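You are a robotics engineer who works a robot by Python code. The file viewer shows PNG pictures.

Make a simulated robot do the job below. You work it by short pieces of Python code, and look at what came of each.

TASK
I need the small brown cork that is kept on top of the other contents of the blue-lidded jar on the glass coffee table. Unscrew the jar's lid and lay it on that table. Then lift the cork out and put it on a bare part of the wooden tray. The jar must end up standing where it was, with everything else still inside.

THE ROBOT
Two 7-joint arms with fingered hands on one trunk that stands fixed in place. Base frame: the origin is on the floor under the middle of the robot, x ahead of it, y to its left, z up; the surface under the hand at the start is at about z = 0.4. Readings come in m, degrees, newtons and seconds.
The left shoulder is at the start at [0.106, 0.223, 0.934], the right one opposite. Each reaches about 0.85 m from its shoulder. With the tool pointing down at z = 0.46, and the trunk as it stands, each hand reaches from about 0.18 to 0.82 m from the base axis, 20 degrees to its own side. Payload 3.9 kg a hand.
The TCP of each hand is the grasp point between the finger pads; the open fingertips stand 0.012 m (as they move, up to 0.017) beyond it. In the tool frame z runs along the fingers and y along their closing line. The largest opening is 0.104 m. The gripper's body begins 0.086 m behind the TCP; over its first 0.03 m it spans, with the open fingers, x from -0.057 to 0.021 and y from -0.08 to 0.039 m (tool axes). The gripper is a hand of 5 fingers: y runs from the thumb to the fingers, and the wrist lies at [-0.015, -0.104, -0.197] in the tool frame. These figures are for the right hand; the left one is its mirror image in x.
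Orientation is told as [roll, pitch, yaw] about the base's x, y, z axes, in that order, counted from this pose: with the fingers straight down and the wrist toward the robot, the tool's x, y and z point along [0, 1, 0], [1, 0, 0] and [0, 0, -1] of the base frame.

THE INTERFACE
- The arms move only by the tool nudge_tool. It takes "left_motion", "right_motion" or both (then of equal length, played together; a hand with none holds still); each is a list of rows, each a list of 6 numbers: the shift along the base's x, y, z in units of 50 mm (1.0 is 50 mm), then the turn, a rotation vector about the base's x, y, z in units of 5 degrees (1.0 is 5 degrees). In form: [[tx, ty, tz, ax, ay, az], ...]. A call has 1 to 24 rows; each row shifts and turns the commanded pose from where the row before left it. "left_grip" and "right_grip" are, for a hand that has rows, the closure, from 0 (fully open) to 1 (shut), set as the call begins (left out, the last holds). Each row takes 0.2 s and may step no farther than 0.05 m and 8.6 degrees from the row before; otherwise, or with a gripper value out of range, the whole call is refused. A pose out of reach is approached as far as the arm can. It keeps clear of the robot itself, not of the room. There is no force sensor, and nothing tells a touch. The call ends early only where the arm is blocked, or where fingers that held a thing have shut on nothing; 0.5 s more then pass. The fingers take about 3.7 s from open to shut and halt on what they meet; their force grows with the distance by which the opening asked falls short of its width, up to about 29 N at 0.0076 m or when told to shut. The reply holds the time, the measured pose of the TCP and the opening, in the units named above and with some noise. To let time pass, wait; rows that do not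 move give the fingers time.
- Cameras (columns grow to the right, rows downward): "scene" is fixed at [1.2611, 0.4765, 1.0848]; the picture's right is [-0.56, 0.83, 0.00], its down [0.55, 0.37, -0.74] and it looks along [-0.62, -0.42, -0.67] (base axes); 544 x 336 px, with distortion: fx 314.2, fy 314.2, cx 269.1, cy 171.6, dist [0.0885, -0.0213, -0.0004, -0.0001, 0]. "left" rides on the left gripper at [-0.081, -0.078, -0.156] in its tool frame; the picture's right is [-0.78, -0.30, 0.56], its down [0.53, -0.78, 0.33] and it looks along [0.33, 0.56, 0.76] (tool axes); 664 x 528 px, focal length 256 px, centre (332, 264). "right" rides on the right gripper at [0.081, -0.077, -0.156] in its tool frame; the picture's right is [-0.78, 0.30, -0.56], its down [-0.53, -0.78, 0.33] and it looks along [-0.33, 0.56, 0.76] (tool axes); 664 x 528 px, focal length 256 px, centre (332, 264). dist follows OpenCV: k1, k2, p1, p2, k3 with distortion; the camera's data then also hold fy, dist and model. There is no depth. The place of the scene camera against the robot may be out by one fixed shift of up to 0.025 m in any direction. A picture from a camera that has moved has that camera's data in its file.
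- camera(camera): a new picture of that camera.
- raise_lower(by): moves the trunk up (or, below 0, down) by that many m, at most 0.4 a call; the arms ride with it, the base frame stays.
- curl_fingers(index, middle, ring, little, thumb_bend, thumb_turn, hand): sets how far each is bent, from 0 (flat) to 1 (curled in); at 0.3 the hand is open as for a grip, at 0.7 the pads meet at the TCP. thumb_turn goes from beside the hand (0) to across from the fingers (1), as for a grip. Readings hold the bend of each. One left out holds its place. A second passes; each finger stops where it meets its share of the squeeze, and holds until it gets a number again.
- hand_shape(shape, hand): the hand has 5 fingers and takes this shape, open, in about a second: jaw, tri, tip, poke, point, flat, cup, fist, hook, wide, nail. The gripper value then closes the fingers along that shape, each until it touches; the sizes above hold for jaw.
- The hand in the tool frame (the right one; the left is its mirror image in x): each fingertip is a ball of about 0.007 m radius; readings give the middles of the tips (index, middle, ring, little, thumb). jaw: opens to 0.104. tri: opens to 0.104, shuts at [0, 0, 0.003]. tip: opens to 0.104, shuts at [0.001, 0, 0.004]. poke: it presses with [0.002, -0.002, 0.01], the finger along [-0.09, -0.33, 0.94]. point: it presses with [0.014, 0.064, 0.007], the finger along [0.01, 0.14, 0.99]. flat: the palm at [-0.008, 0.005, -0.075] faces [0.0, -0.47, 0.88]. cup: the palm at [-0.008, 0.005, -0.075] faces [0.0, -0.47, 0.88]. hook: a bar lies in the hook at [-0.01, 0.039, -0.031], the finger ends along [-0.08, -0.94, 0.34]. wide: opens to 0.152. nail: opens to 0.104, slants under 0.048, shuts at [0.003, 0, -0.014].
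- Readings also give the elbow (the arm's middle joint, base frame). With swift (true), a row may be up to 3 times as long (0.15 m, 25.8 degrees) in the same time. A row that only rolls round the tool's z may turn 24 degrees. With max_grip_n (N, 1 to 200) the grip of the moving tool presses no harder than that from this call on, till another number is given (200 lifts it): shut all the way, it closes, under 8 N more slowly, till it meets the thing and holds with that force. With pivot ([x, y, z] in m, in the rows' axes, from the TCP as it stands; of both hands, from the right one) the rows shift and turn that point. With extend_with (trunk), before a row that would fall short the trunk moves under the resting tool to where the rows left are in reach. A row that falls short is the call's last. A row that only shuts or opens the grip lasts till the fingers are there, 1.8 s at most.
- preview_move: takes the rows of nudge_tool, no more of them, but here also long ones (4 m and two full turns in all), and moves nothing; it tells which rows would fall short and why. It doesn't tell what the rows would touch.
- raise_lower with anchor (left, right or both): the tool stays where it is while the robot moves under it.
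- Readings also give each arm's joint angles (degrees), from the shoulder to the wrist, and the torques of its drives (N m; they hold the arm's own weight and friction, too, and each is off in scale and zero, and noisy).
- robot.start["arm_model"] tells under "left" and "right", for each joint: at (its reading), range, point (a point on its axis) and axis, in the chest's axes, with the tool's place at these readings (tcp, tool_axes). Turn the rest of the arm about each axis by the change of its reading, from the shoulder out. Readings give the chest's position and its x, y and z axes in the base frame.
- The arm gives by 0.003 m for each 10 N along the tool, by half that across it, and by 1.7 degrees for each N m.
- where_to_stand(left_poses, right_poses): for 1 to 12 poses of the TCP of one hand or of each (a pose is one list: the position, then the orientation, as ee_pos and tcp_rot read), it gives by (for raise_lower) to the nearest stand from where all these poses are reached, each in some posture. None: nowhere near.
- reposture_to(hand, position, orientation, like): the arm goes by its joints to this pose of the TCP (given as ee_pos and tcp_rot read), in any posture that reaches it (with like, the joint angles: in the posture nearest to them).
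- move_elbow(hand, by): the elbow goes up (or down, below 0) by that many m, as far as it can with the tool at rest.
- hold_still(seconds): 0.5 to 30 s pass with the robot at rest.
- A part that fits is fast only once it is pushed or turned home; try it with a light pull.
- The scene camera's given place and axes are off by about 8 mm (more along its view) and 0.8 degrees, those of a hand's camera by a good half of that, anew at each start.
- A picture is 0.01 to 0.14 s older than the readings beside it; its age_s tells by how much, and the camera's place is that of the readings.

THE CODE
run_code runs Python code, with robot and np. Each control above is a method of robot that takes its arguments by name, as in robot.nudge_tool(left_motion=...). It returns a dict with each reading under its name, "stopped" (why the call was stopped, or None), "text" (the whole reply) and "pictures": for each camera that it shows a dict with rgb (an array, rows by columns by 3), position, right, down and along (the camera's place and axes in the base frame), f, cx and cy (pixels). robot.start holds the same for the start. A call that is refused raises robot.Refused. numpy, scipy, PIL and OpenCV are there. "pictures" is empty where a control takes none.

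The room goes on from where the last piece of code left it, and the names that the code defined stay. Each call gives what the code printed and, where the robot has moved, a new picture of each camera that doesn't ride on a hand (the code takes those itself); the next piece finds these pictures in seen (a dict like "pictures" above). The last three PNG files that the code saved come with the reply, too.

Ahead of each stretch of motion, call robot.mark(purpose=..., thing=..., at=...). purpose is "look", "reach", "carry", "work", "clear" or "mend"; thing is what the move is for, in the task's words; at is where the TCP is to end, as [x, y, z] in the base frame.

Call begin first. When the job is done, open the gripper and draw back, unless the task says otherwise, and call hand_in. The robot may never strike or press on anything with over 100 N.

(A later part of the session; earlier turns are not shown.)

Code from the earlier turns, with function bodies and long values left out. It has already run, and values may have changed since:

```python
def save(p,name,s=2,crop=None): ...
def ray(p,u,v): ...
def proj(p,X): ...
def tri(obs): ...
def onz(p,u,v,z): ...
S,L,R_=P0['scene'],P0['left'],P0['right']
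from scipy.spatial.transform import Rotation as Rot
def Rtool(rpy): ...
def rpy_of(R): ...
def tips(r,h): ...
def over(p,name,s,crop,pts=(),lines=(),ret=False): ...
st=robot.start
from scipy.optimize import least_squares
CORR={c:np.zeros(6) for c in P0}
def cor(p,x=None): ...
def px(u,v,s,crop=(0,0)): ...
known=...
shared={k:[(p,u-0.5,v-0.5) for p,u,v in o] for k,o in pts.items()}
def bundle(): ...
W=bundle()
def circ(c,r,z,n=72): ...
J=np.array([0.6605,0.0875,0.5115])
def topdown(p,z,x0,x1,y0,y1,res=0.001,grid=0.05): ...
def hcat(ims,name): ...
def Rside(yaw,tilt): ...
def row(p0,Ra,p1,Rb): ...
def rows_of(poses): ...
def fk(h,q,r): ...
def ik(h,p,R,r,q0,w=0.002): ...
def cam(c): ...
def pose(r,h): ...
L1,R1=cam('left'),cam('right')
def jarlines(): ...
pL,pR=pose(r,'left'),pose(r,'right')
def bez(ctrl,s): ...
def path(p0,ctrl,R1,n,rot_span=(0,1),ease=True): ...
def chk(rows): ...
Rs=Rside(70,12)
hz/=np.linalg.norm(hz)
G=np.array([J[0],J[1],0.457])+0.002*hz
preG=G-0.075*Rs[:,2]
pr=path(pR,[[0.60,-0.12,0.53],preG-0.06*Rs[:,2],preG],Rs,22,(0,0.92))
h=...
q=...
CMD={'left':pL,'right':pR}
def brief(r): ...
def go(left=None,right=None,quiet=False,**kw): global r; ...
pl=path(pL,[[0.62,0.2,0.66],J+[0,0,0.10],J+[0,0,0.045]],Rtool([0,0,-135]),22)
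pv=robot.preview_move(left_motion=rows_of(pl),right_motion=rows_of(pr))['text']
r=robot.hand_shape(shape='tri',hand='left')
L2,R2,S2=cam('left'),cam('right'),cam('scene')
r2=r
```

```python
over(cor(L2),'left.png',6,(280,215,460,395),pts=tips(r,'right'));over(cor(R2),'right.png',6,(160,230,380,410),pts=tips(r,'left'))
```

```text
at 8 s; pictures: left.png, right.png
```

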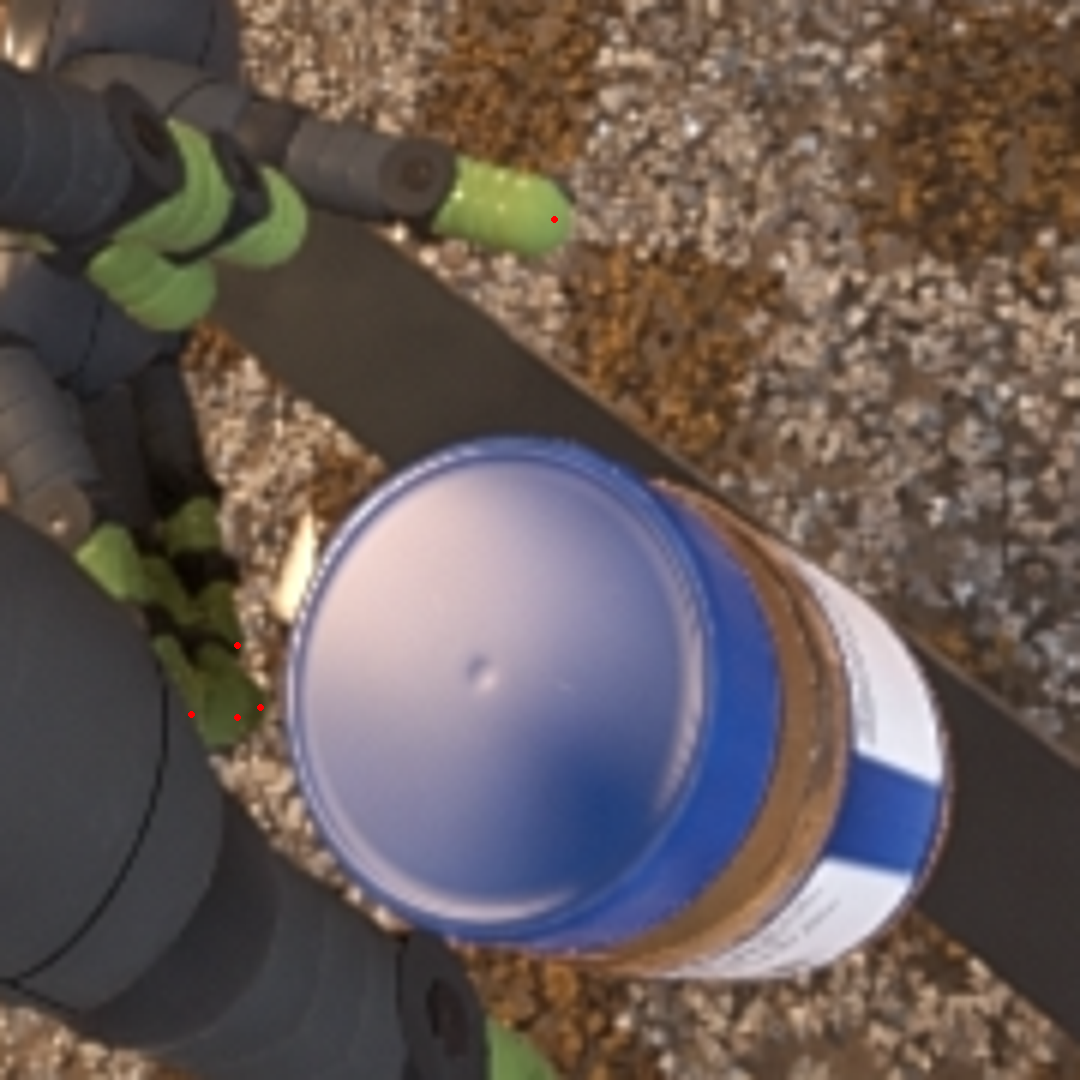

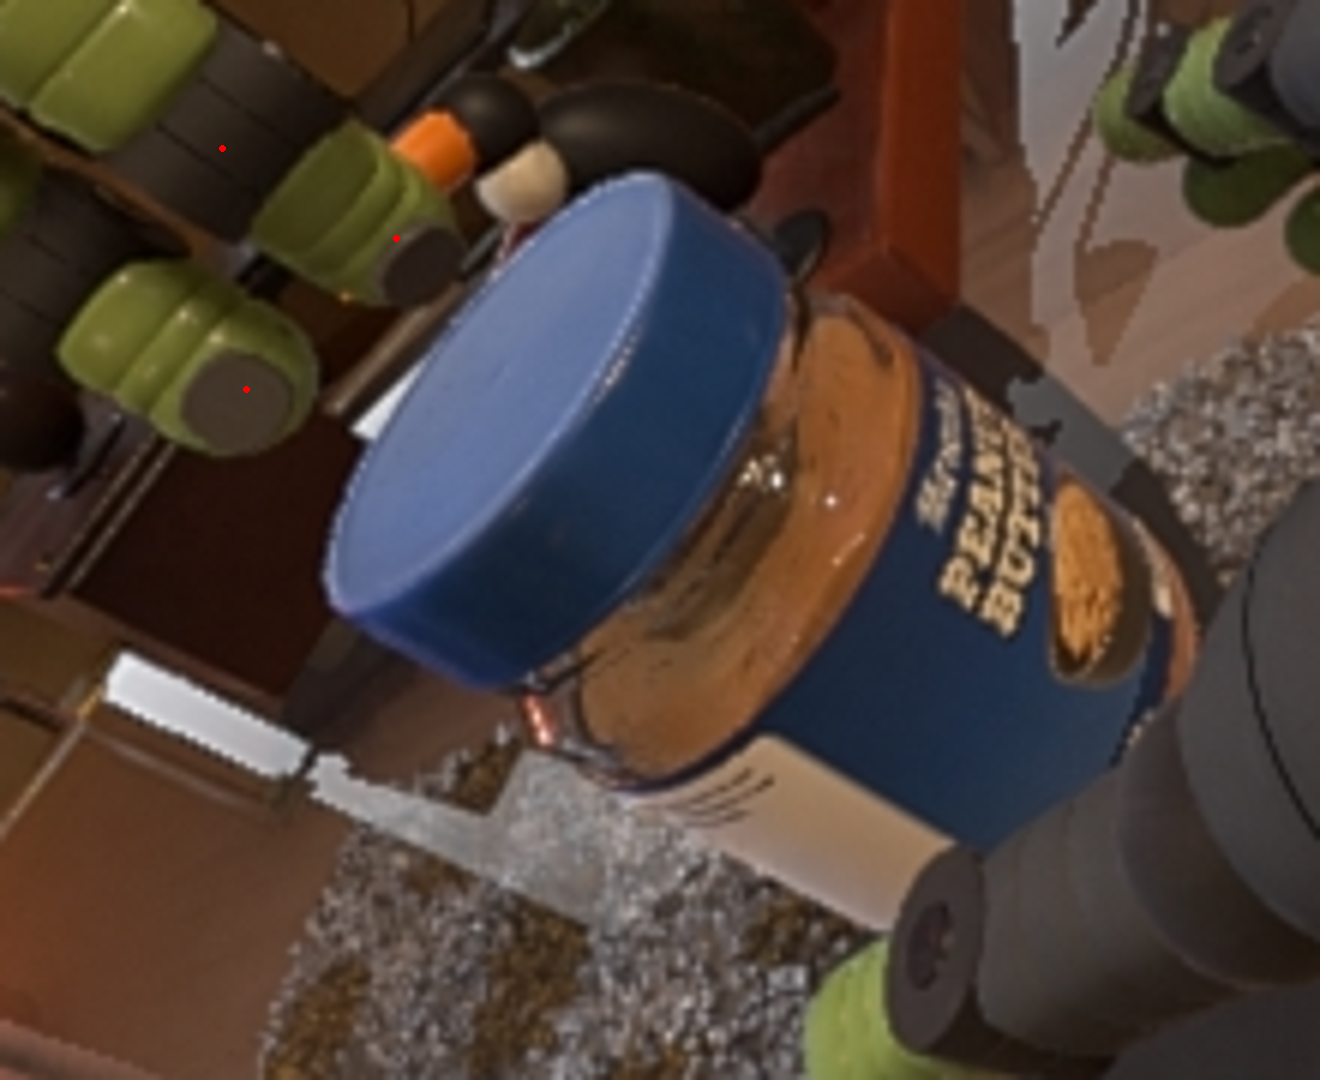

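```python
cL,cR=(280,215),(160,230)
circ_obs=[]
def addc(name,p,s,cr,ee):
    for u,v in ee: circ_obs.append((name,p,px(u,v,s,cr)))
addc('top',L2,6,cL,[(288,690),(330,560),(420,462),(520,435),(640,480),(712,640),(660,820),(560,915),(330,840)])
addc('bot',L2,6,cL,[(735,555),(780,690),(750,810),(680,910),(610,945)])
addc('lab',L2,6,cL,[(800,580),(845,720),(815,860),(730,945)])
addc('base',L2,6,cL,[(952,780),(940,860),(940,700)])
addc('top',R2,6,cR,[(328,570),(380,440),(500,270),(635,173),(668,215),(610,385),(500,530),(370,610)])
addc('bot',R2,6,cR,[(787,290),(745,440),(650,570),(520,680)])
addc('lab',R2,6,cR,[(918,380),(885,535),(780,690),(660,780)])
addc('base',R2,6,cR,[(1197,650),(1180,698)])
addc('top',L,8,(500,95),[(183,350),(360,462),(600,402),(730,230),(550,110),(300,183)])
addc('top',R_,8,(60,180),[(155,300),(400,118),(718,330),(470,504),(248,432),(640,190)])
addc('top',S,10,(235,130),[(211,240),(335,167),(460,245),(335,317)])
addc('base',L,8,(500,95),[(350,828),(500,800),(600,745)])
addc('base',R_,8,(60,180),[(490,740),(620,710),(370,715)])
addc('base',S,10,(235,130),[(330,607),(260,592),(410,585)])
t2L,t2R=tips(r2,'left'),tips(r2,'right')
known+= [(L2,t2R[4],px(538,216,6,cL),1.2),(R2,t2L[0],px(238,375,6,cR),2),(R2,t2L[1],px(395,240,6,cR),2),(S2,t2L[4],px(613,576,5,(150,40)),1)]
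shared['trayA'].append((L2,*px(783,938,2)));shared['trayA'].append((L1,*px(961,230,2)));shared['trayB'].append((L1,*px(774,393,2)));shared['trayC'].append((R1,*px(204,32,2)));shared['trayD'].append((R1,*px(433,195,2)))
shared['egg']+=[(L1,*px(776,320,2))];shared['padR'].append((R1,*px(457,742,2)));shared['padL'].append((L1,*px(834,887,2)));shared['btn'].append((L1,*px(970,619,2)));shared['btn2'].append((L1,*px(970,541,2)))
shared['beak'].append((R1,*px(142,155,2)));shared['beak'].append((L1,*px(850,255,2)))
shared.pop('lid',None)
def bundle2():
    keys=list(shared);X0=np.concatenate([W[k] for k in keys])
    names=['scene','left','right'];pics=[L,R_,L1,R1,L2,R2]
    sig={'scene':[.013]*3+[.008]*3,'left':[.003]*3+[.005]*3,'right':[.003]*3+[.005]*3}
    n0=18+6*len(pics)
    def res(x):
        C={n:x[6*i:6*i+6] for i,n in enumerate(names)};out=[]
        for n in names: out+=list(C[n]/sig[n])
        Q={id(S):cor(S,C['scene']),id(S2):cor(S,C['scene'])}
        for i,p in enumerate(pics):
            e=x[18+6*i:24+6*i];out+=list(e/([.0005]*3+[.002]*3));Q[id(p)]=cor(p,C[p['name']]+e)
        for p,X,uv,s in known: out+=list((proj(Q[id(p)],X)[0]-uv)/s)
        for i,k in enumerate(keys):
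            for p,u,v in shared[k]: out+=list((proj(Q[id(p)],x[n0+3*i:n0+3+3*i])[0]-[u,v])/0.8)
        cx,cy,zt,zb,rl,zl,rb,z0=x[-8:]
        cc={'top':(zt,rl-.0005),'bot':(zb,rl),'lab':(zl,rb),'base':(z0,rb-.0015)}
        for n,p,uv in circ_obs:
            o,d=ray(Q[id(p)],*uv);t=(cc[n][0]-o[2])/d[2];X=o+d*t
            out.append((np.hypot(X[0]-cx,X[1]-cy)-cc[n][1])/(t/p['f']*0.8))
        return np.array(out)
    s=least_squares(res,np.concatenate([CORR[n] for n in names]+[np.zeros(n0-18),X0,[J[0],J[1],J[2],.49,.0355,.468,.039,.402]]),loss='soft_l1',x_scale=0.001)
    sd=np.sqrt(np.diag(np.linalg.inv(s.jac.T@s.jac)))
    for i,n in enumerate(names): CORR[n]=s.x[6*i:6*i+6];print(n,(CORR[n][:3]*1000).round(1),np.degrees(CORR[n][3:]).round(2))
    for i,k in enumerate(keys): W[k]=s.x[n0+3*i:n0+3+3*i];print(k,W[k].round(4))
    print(s.x[-8:].round(4),sd[-8:].round(4),np.abs(res(s.x)).max(),res(s.x).std())
    return s.x[-8:]
JM=bundle2()
```

```text
scene [ 5.8  3.3 15.3] [ 0.13  0.74 -0.46]
left [ 0.1 -3.5 -5.7] [ 0.11 -0.45 -0.28]
right [-4.9 -0.2  3.8] [-0.07  0.09 -0.18]
trayA [0.7835 0.1165 0.4218]
trayB [0.7636 0.3155 0.4221]
trayC [0.9714 0.3367 0.4212]
trayD [0.9933 0.1374 0.4226]
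padR [ 0.5555 -0.1507  0.3966]
padL [0.3852 0.4598 0.3956]
egg [0.8548 0.2753 0.4092]
btn [0.4952 0.2895 0.4355]
beak [0.7631 0.209  0.5   ]
btn2 [0.5393 0.2619 0.4372]
dpad [0.5008 0.3335 0.4201]
[0.662  0.0868 0.5132 0.4939 0.0356 0.4707 0.0395 0.403 ] [0.0007 0.0007 0.0007 0.0008 0.0003 0.001  0.0006 0.0018] 3.8149846517526176 0.7546037739703547
at 8 s; pictures: none, as the robot has not moved
```

```python
J=np.array([0.662,0.0868,0.5132])
def jarlines(): return [circ(J,.0353,J[2]),circ(J,.0356,.4939),circ(J,.0395,.4707),circ(J,.038,.403)]
CMD['left']=(np.array(r['left_ee_pos']),CMD['left'][1]);CMD['right']=(np.array(r['right_ee_pos']),CMD['right'][1])
G=np.array([J[0],J[1],0.457])+0.001*hz
pr=path(CMD['right'],[G],Rs,6)
print(robot.preview_move(right_motion=rows_of(pr))['text'])
robot.mark(purpose="reach",thing="blue-lidded jar",at=[float(v) for v in G])
go(right=pr)
assert not r['stopped']
go(right=[CMD['right']]*2,right_grip=1.0)
L3,R3=cam('left'),cam('right')
over(cor(L3),'left.png',4,(250,190,500,440),lines=jarlines());over(cor(R3),'right.png',2,None,lines=jarlines())
```

```text
every row is in reach
right fingertips at the last pose, as now bent (base frame): [[0.719, 0.072, 0.463], [0.719, 0.069, 0.446], [0.717, 0.062, 0.43], [0.708, 0.043, 0.419], [0.608, 0.109, 0.457]]
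t 10.5 stopped: None
left [0.661, 0.086, 0.5546] [-0.1, -0.1, -135.2] w 0.102 bend [0.31, 0.3, 0.95, 0.96, 0.3, 0.97] 
   tips [[-0.0095, 0.058, 0.0033], [0.0093, 0.0595, 0.0047], [0.0247, -0.0083, -0.0551], [0.0361, -0.0079, -0.0614], [0.0004, -0.06, 0.0012]] 
   q [101.4, 9.9, -57.8, 41.7, 92.1, -104.9, -103.9] tq [20.67, -1.01, 4.29, 3.49, 0.82, -0.13, 0.02] elb [0.4604, 0.2615, 0.7358] err [ 0.   0.2 -0.1]
right [0.6631, 0.0883, 0.4562] [78.0, 0.2, -19.7] w 0.1036 bend [0.3, 0.3, 0.3, 0.3, 0.3, 0.97] 
   tips [[0.0053, 0.0589, 0.0025], [-0.0109, 0.0586, 0.004], [-0.0283, 0.0594, 0.0], [-0.0425, 0.0574, -0.0188], [0.0006, -0.0582, 0.0019]] 
   q [43.0, 1.0, -33.2, 76.0, 16.5, -5.8, 74.0] tq [10.43, -3.36, -1.14, 6.54, -0.07, 1.3, -0.06] elb [0.2392, -0.2179, 0.513] err [ 0.8  0.6 -0.8]
chest [0.1201, -0.0009, 0.8604]
right joints allow a turn about the tool's z of [70.0, -80.0]
t 12.4 stopped: None
left [0.661, 0.0861, 0.5547] [-0.1, -0.1, -135.2] w 0.102 bend [0.31, 0.3, 0.95, 0.96, 0.3, 0.97] 
   tips [[-0.0095, 0.058, 0.0033], [0.0093, 0.0595, 0.0047], [0.0247, -0.0083, -0.0551], [0.0361, -0.0079, -0.0614], [0.0004, -0.06, 0.0012]] 
   q [101.4, 9.9, -57.8, 41.7, 92.1, -104.9, -103.9] tq [20.91, -0.99, 4.2, 3.36, 0.83, -0.08, 0.02] elb [0.4596, 0.2632, 0.7354] err [0.  0.3 0. ]
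right [0.6628, 0.0886, 0.4565] [78.1, 0.0, -19.6] w 0.0667 bend [0.43, 0.43, 0.43, 0.48, 0.47, 0.99] 
   tips [[0.0062, 0.0414, 0.0034], [-0.011, 0.0427, 0.0035], [-0.0278, 0.0432, 0.0006], [-0.043, 0.0376, -0.0119], [0.0001, -0.0427, 0.0022]] 
   q [43.1, 1.1, -33.3, 76.0, 16.5, -5.6, 74.0] tq [10.91, -3.33, -0.46, 5.93, -0.09, 1.24, 0.0] elb [0.2392, -0.2179, 0.513] err [ 0.5  0.9 -0.5]
chest [0.12, -0.0008, 0.8604]
right joints allow a turn about the tool's z of [70.0, -80.0]
at 12 s; pictures: scene, left.png, right.png
```

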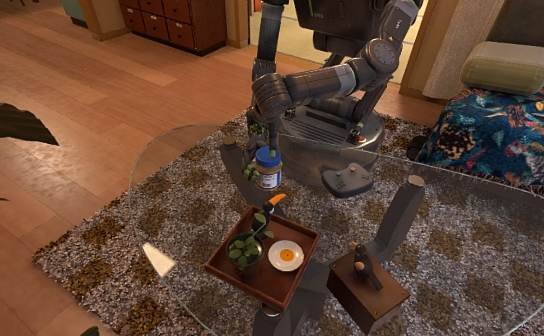

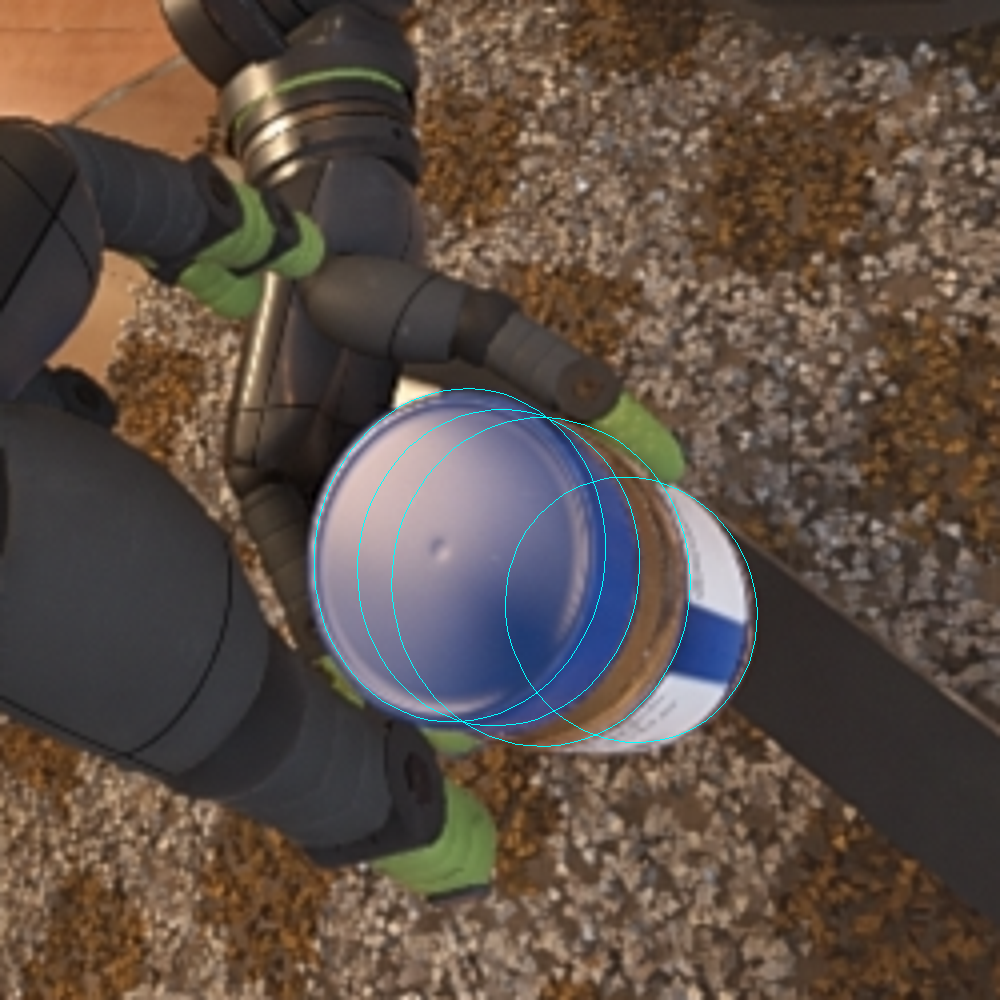

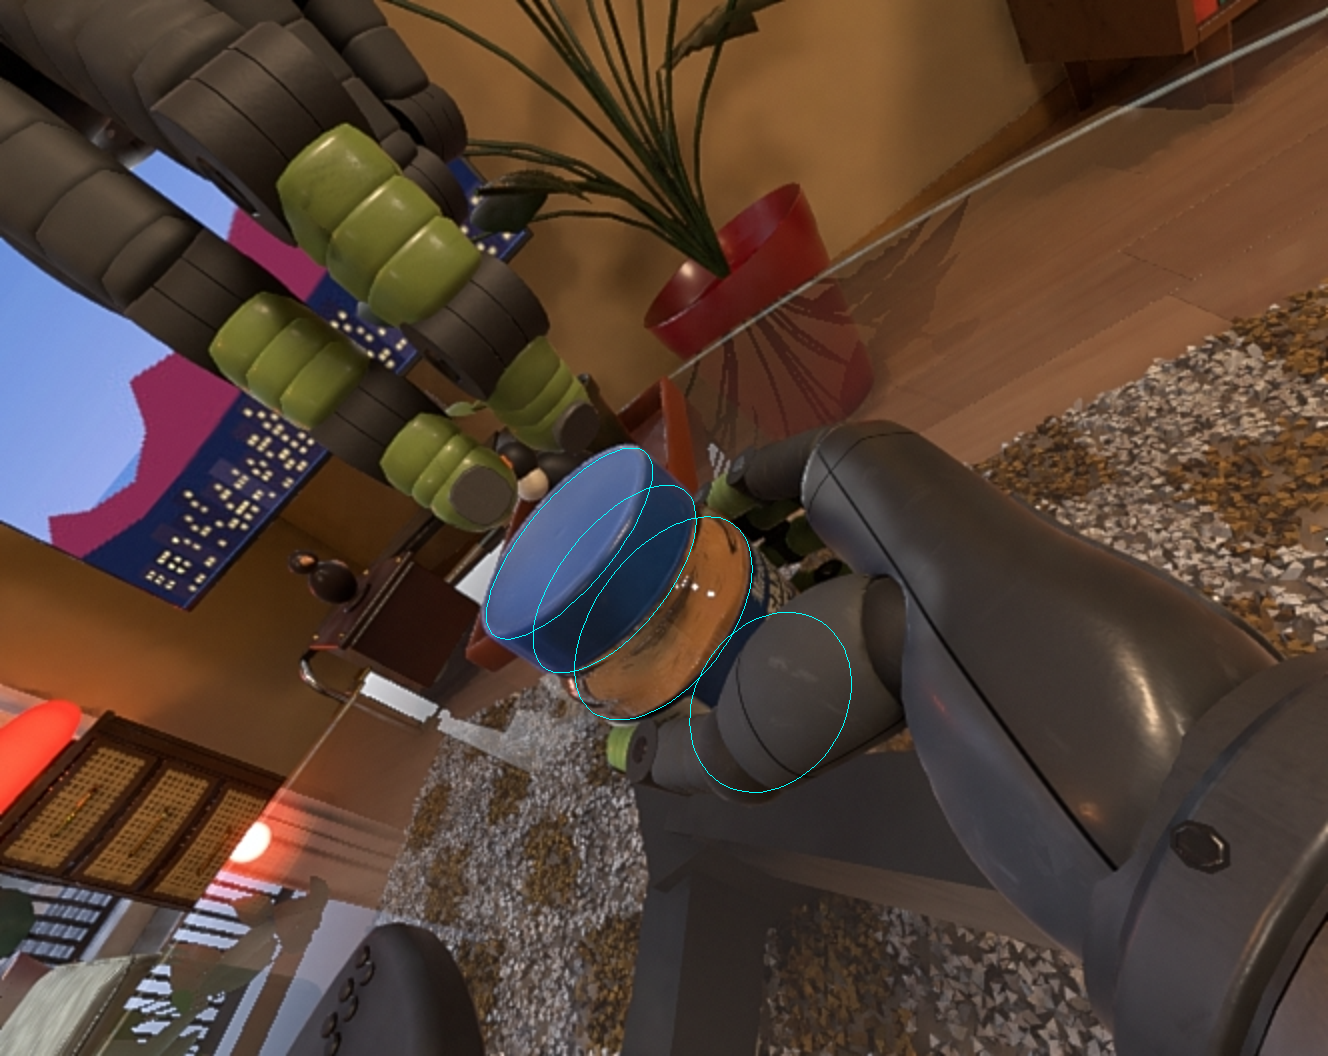

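```python
J[:2]=[0.6626,0.0868]
GL=np.array([J[0],J[1],0.5065])
robot.mark(purpose="reach",thing="jar's lid",at=[float(v) for v in GL])
go(left=path(CMD['left'],[GL],Rtool([0,0,-135]),5),left_grip=0.12)
assert not r['stopped']
go(left=[CMD['left']]*2,left_grip=1.0)
R4=cam('right');L4=cam('left')
def turn(y0,y1,dz,n,dxy=(0,0)):
    p=CMD['left'][0]
    return [CMD['left']]+[(p+np.array([dxy[0],dxy[1],dz])*i/n,Rtool([0,0,y0+(y1-y0)*i/n])) for i in range(1,n+1)]
print(robot.preview_move(left_motion=rows_of(turn(-135,81,0.002,24)))['text'])
robot.mark(purpose="work",thing="jar's lid",at=[float(v) for v in GL])
go(left=turn(-135,-110,0.0002,4))
R5=cam('right');L5=cam('left')
hcat([over(cor(p),'',4,(200,170,420,400),lines=jarlines()[:3],ret=True) for p in (R4,R5)],'right.png')
hcat([over(cor(p),'',3,(230,190,500,440),lines=jarlines()[:3],ret=True) for p in (L4,L5)],'left.png')
hcat([over(cor(p),'',8,(225,115,315,200),ret=True) for p in (S,cam('scene'))],'scene.png')
```

```text
t 14.0 stopped: None
left [0.6626, 0.0866, 0.5046] [-0.1, -0.1, -135.2] w 0.0903 bend [0.35, 0.34, 0.95, 0.96, 0.36, 0.98] 
   tips [[-0.0089, 0.0523, 0.004], [0.0089, 0.0531, 0.0036], [0.0247, -0.0083, -0.0551], [0.0361, -0.0079, -0.0614], [0.0, -0.0543, 0.003]] 
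   q [98.8, 7.3, -58.7, 34.4, 89.4, -101.4, -110.6] tq [20.27, -0.39, 3.61, 4.19, 0.7, -0.16, 0.04] elb [0.4616, 0.2447, 0.7228] err [ 0.  -0.2 -1.9]
right [0.663, 0.0885, 0.4565] [78.1, 0.0, -19.7] w 0.0663 bend [0.43, 0.43, 0.43, 0.48, 0.48, 0.99] 
   tips [[0.0062, 0.0414, 0.0034], [-0.011, 0.0427, 0.0035], [-0.0278, 0.0432, 0.0006], [-0.043, 0.0376, -0.0119], [0.0001, -0.0427, 0.0022]] 
   q [43.0, 1.0, -33.2, 76.0, 16.4, -5.5, 74.0] tq [10.67, -3.84, -0.46, 6.0, -0.04, 1.18, 0.03] elb [0.2392, -0.2179, 0.513] err [ 0.7  0.8 -0.5]
chest [0.12, -0.0008, 0.8604]
left joints allow a turn about the tool's z of [10.0, -190.0]
t 15.7 stopped: None
left [0.6629, 0.0878, 0.503] [-0.1, 0.0, -135.2] w 0.0599 bend [0.45, 0.45, 0.98, 0.99, 0.49, 0.99] 
   tips [[-0.009, 0.0397, 0.0042], [0.0095, 0.0387, 0.0036], [0.0254, -0.008, -0.0601], [0.0359, -0.0072, -0.0666], [-0.0005, -0.0413, 0.0027]] 
   q [98.8, 7.3, -58.7, 34.4, 89.4, -101.4, -110.6] tq [19.87, -1.5, 3.75, 4.8, 1.24, -0.32, 0.09] elb [0.4616, 0.2447, 0.7228] err [ 0.3  1.  -3.5]
right [0.6629, 0.0885, 0.4565] [78.1, -0.1, -19.6] w 0.0643 bend [0.43, 0.43, 0.43, 0.48, 0.48, 0.99] 
   tips [[0.0062, 0.0414, 0.0034], [-0.011, 0.0427, 0.0035], [-0.0278, 0.0432, 0.0006], [-0.043, 0.0376, -0.0119], [0.0001, -0.0427, 0.0022]] 
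   q [43.0, 1.0, -33.2, 76.0, 16.4, -5.5, 73.9] tq [10.98, -2.86, -0.72, 6.02, -0.01, 0.98, 0.07] elb [0.2364, -0.2165, 0.5175] err [ 0.6  0.8 -0.5]
chest [0.1201, -0.0008, 0.8604]
left joints allow a turn about the tool's z of [10.0, -190.0]
every row is in reach
left fingertips at the last pose, as now bent (base frame): [[0.677, 0.124, 0.504], [0.659, 0.127, 0.504], [0.636, 0.083, 0.569], [0.626, 0.086, 0.575], [0.655, 0.046, 0.506]]
t 17.1 stopped: None
left [0.6616, 0.0866, 0.5048] [-0.2, -0.1, -111.1] w 0.0567 bend [0.46, 0.46, 1.0, 1.0, 0.51, 0.99] 
   tips [[-0.009, 0.0397, 0.0042], [0.0095, 0.0387, 0.0036], [0.025, -0.0042, -0.0652], [0.0374, -0.0047, -0.0701], [-0.0009, -0.0406, 0.0029]] 
   q [91.9, 17.3, -54.7, 54.6, 89.9, -88.7, -82.8] tq [19.39, 0.29, 5.55, 4.74, 1.46, -0.41, 0.54] elb [0.4383, 0.305, 0.6921] err [-1.  -0.2 -1.9]
right [0.6641, 0.0879, 0.4578] [78.1, 0.1, -18.8] w 0.0643 bend [0.43, 0.43, 0.43, 0.49, 0.48, 1.0] 
   tips [[0.0062, 0.0414, 0.0034], [-0.0108, 0.0419, 0.0036], [-0.0273, 0.043, -0.0001], [-0.0429, 0.0384, -0.0128], [-0.0015, -0.0422, 0.0031]] 
   q [43.9, 2.3, -34.7, 76.0, 17.7, -5.5, 74.6] tq [10.47, -3.26, 0.34, 5.43, -0.13, 0.75, 0.01] elb [0.2444, -0.2221, 0.5171] err [1.8 0.2 0.8]
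chest [0.1202, -0.0009, 0.8605]
left joints allow a turn about the tool's z of [40.0, -250.0]
at 17 s; pictures: scene, right.png, left.png, scene.png
```

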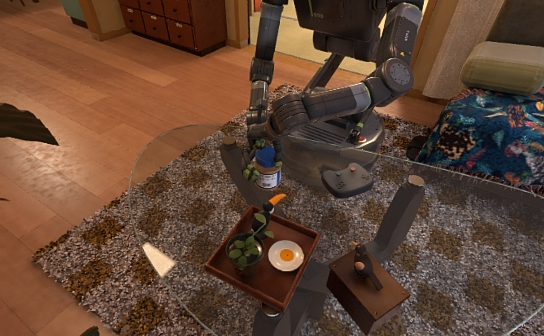

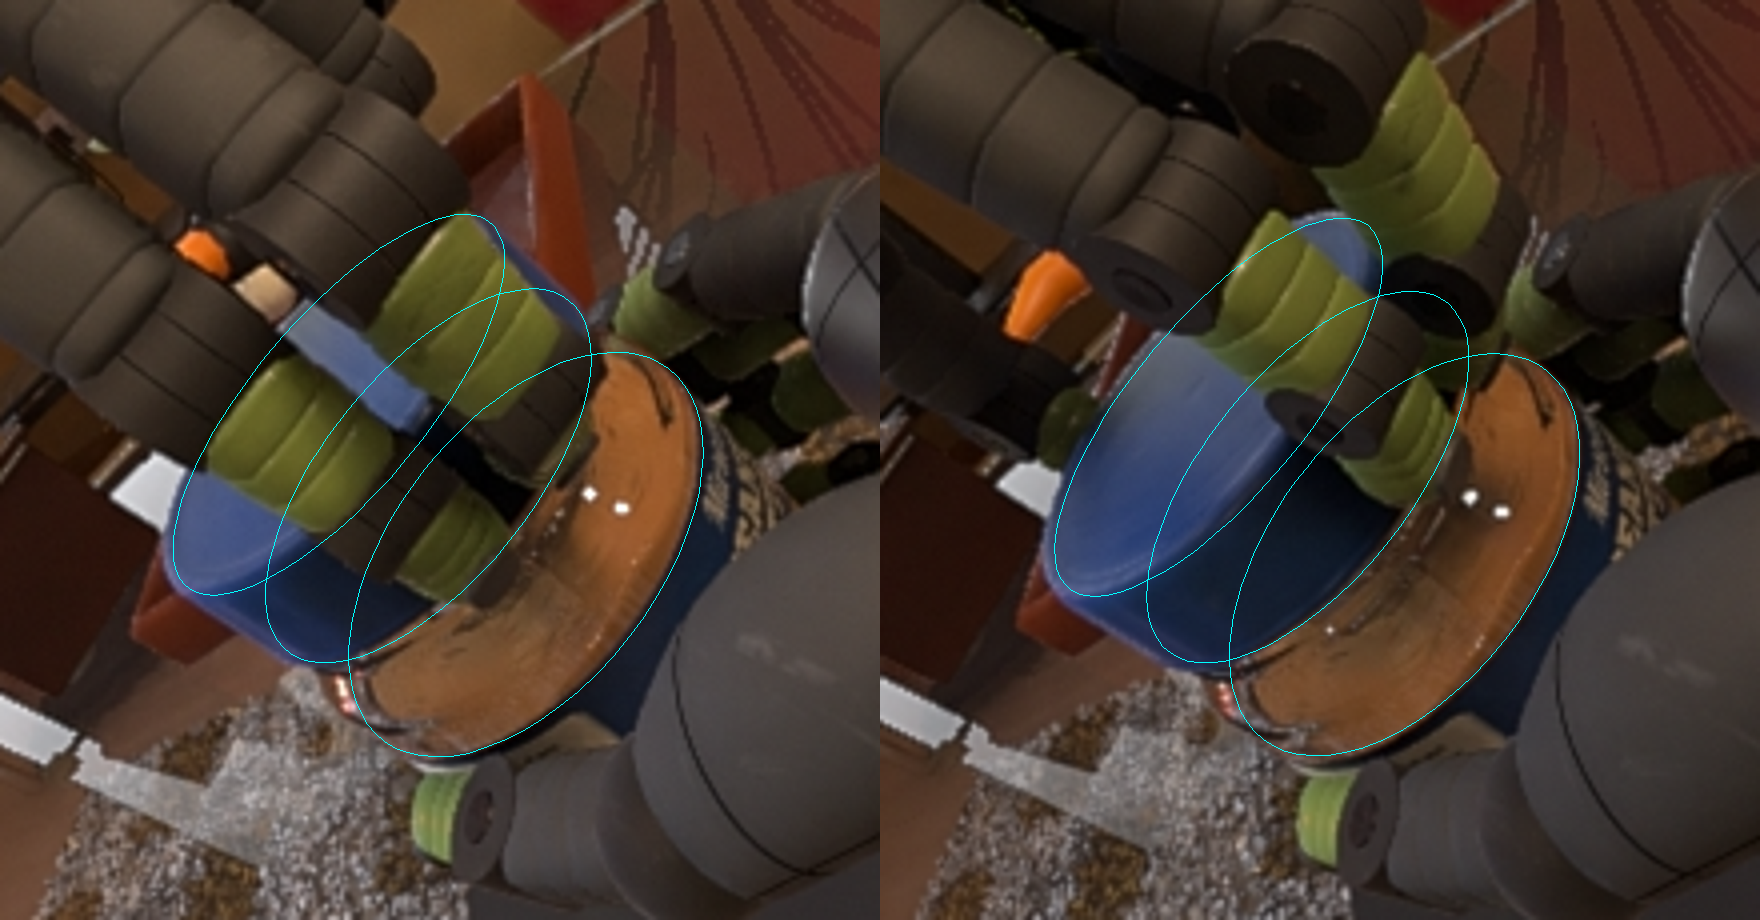

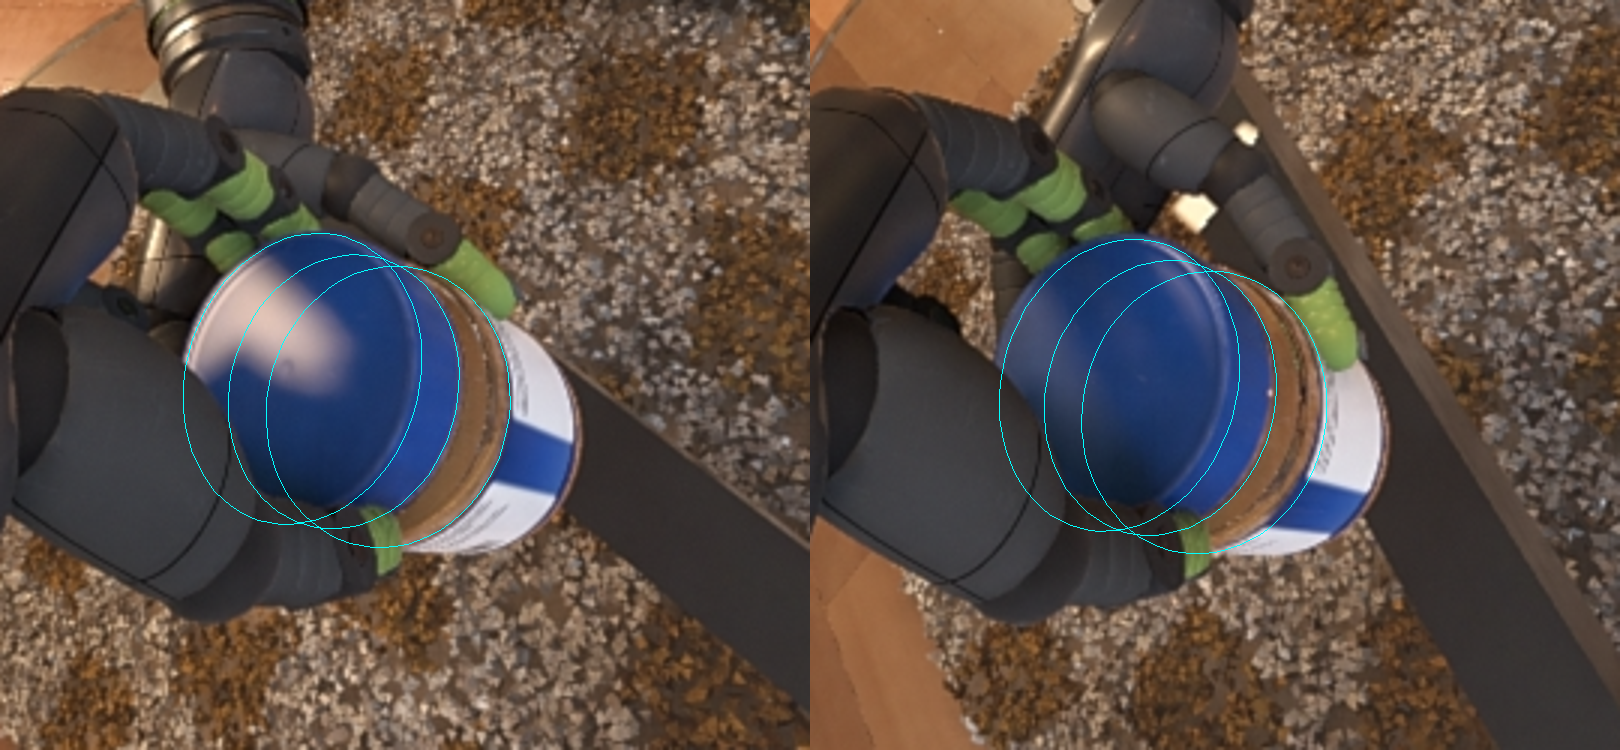

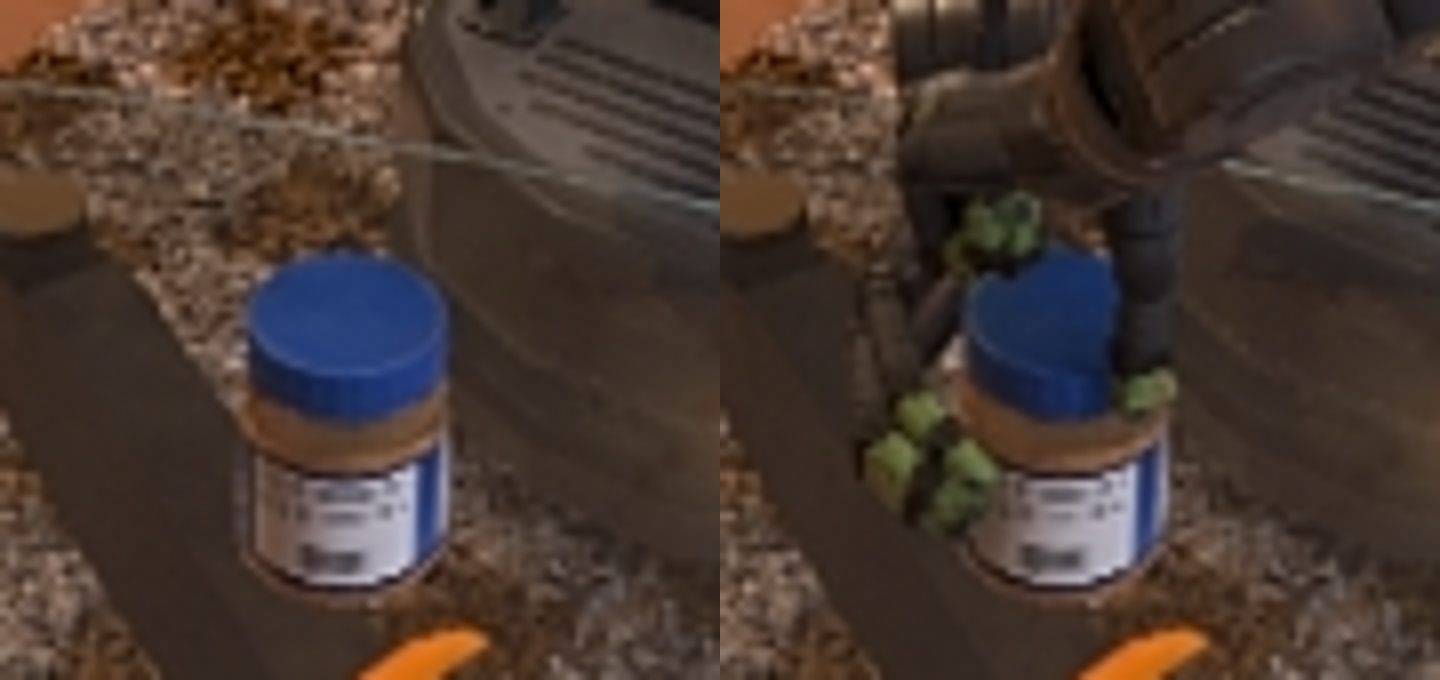

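```python
tp=turn(-110,75,0.0025,22)
print(chk(rows_of(tp)),robot.preview_move(left_motion=rows_of(tp))['text'])
robot.mark(purpose="work",thing="jar's lid",at=[float(v) for v in tp[-1][0]])
go(left=tp)
R6=cam('right');L6=cam('left')
hcat([over(cor(p),'',4,(200,170,420,400),lines=jarlines()[:3],ret=True) for p in (R3,R6)],'right.png')
hcat([over(cor(p),'',3,(230,190,500,440),lines=jarlines()[:3],ret=True) for p in (L5,L6)],'left.png')
hcat([over(cor(p),'',8,(225,115,315,200),ret=True) for p in (S,cam('scene'))],'scene.png')
```

```text
(22, np.float64(0.0001), np.float64(8.41)) every row is in reach
left fingertips at the last pose, as now bent (base frame): [[0.681, 0.122, 0.504], [0.664, 0.127, 0.504], [0.637, 0.09, 0.573], [0.625, 0.092, 0.578], [0.652, 0.047, 0.505]]
t 22.0 stopped: None
left [0.6614, 0.0877, 0.5075] [0.0, 0.1, 74.8] w 0.0557 bend [0.45, 0.45, 1.0, 1.0, 0.54, 0.99] 
   tips [[-0.0089, 0.0396, 0.0039], [0.0083, 0.0401, 0.0041], [0.0258, -0.0041, -0.0662], [0.0374, -0.0047, -0.0701], [-0.0001, -0.0403, 0.0035]] 
   q [69.0, -17.3, -20.4, 70.3, -40.3, -114.2, 85.0] tq [16.83, -6.56, -0.48, 7.23, -1.11, -0.56, 0.04] elb [0.3608, 0.1175, 0.599] err [-1.2  0.9 -1.7]
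right [0.664, 0.0878, 0.4573] [78.1, -0.1, -19.5] w 0.066 bend [0.44, 0.43, 0.43, 0.48, 0.48, 0.99] 
   tips [[0.0059, 0.0403, 0.0041], [-0.0108, 0.0419, 0.0036], [-0.027, 0.0418, 0.0003], [-0.0427, 0.0378, -0.0117], [-0.0006, -0.042, 0.0028]] 
   q [43.1, 1.3, -33.4, 75.9, 16.6, -5.4, 74.0] tq [11.88, -3.41, -0.26, 6.02, 0.05, 1.26, 0.12] elb [0.2374, -0.2208, 0.5163] err [1.7 0.1 0.3]
chest [0.1197, -0.0015, 0.8609]
left joints allow a turn about the tool's z of [220.0, 0.0]
at 22 s; pictures: scene, right.png, left.png, scene.png
```

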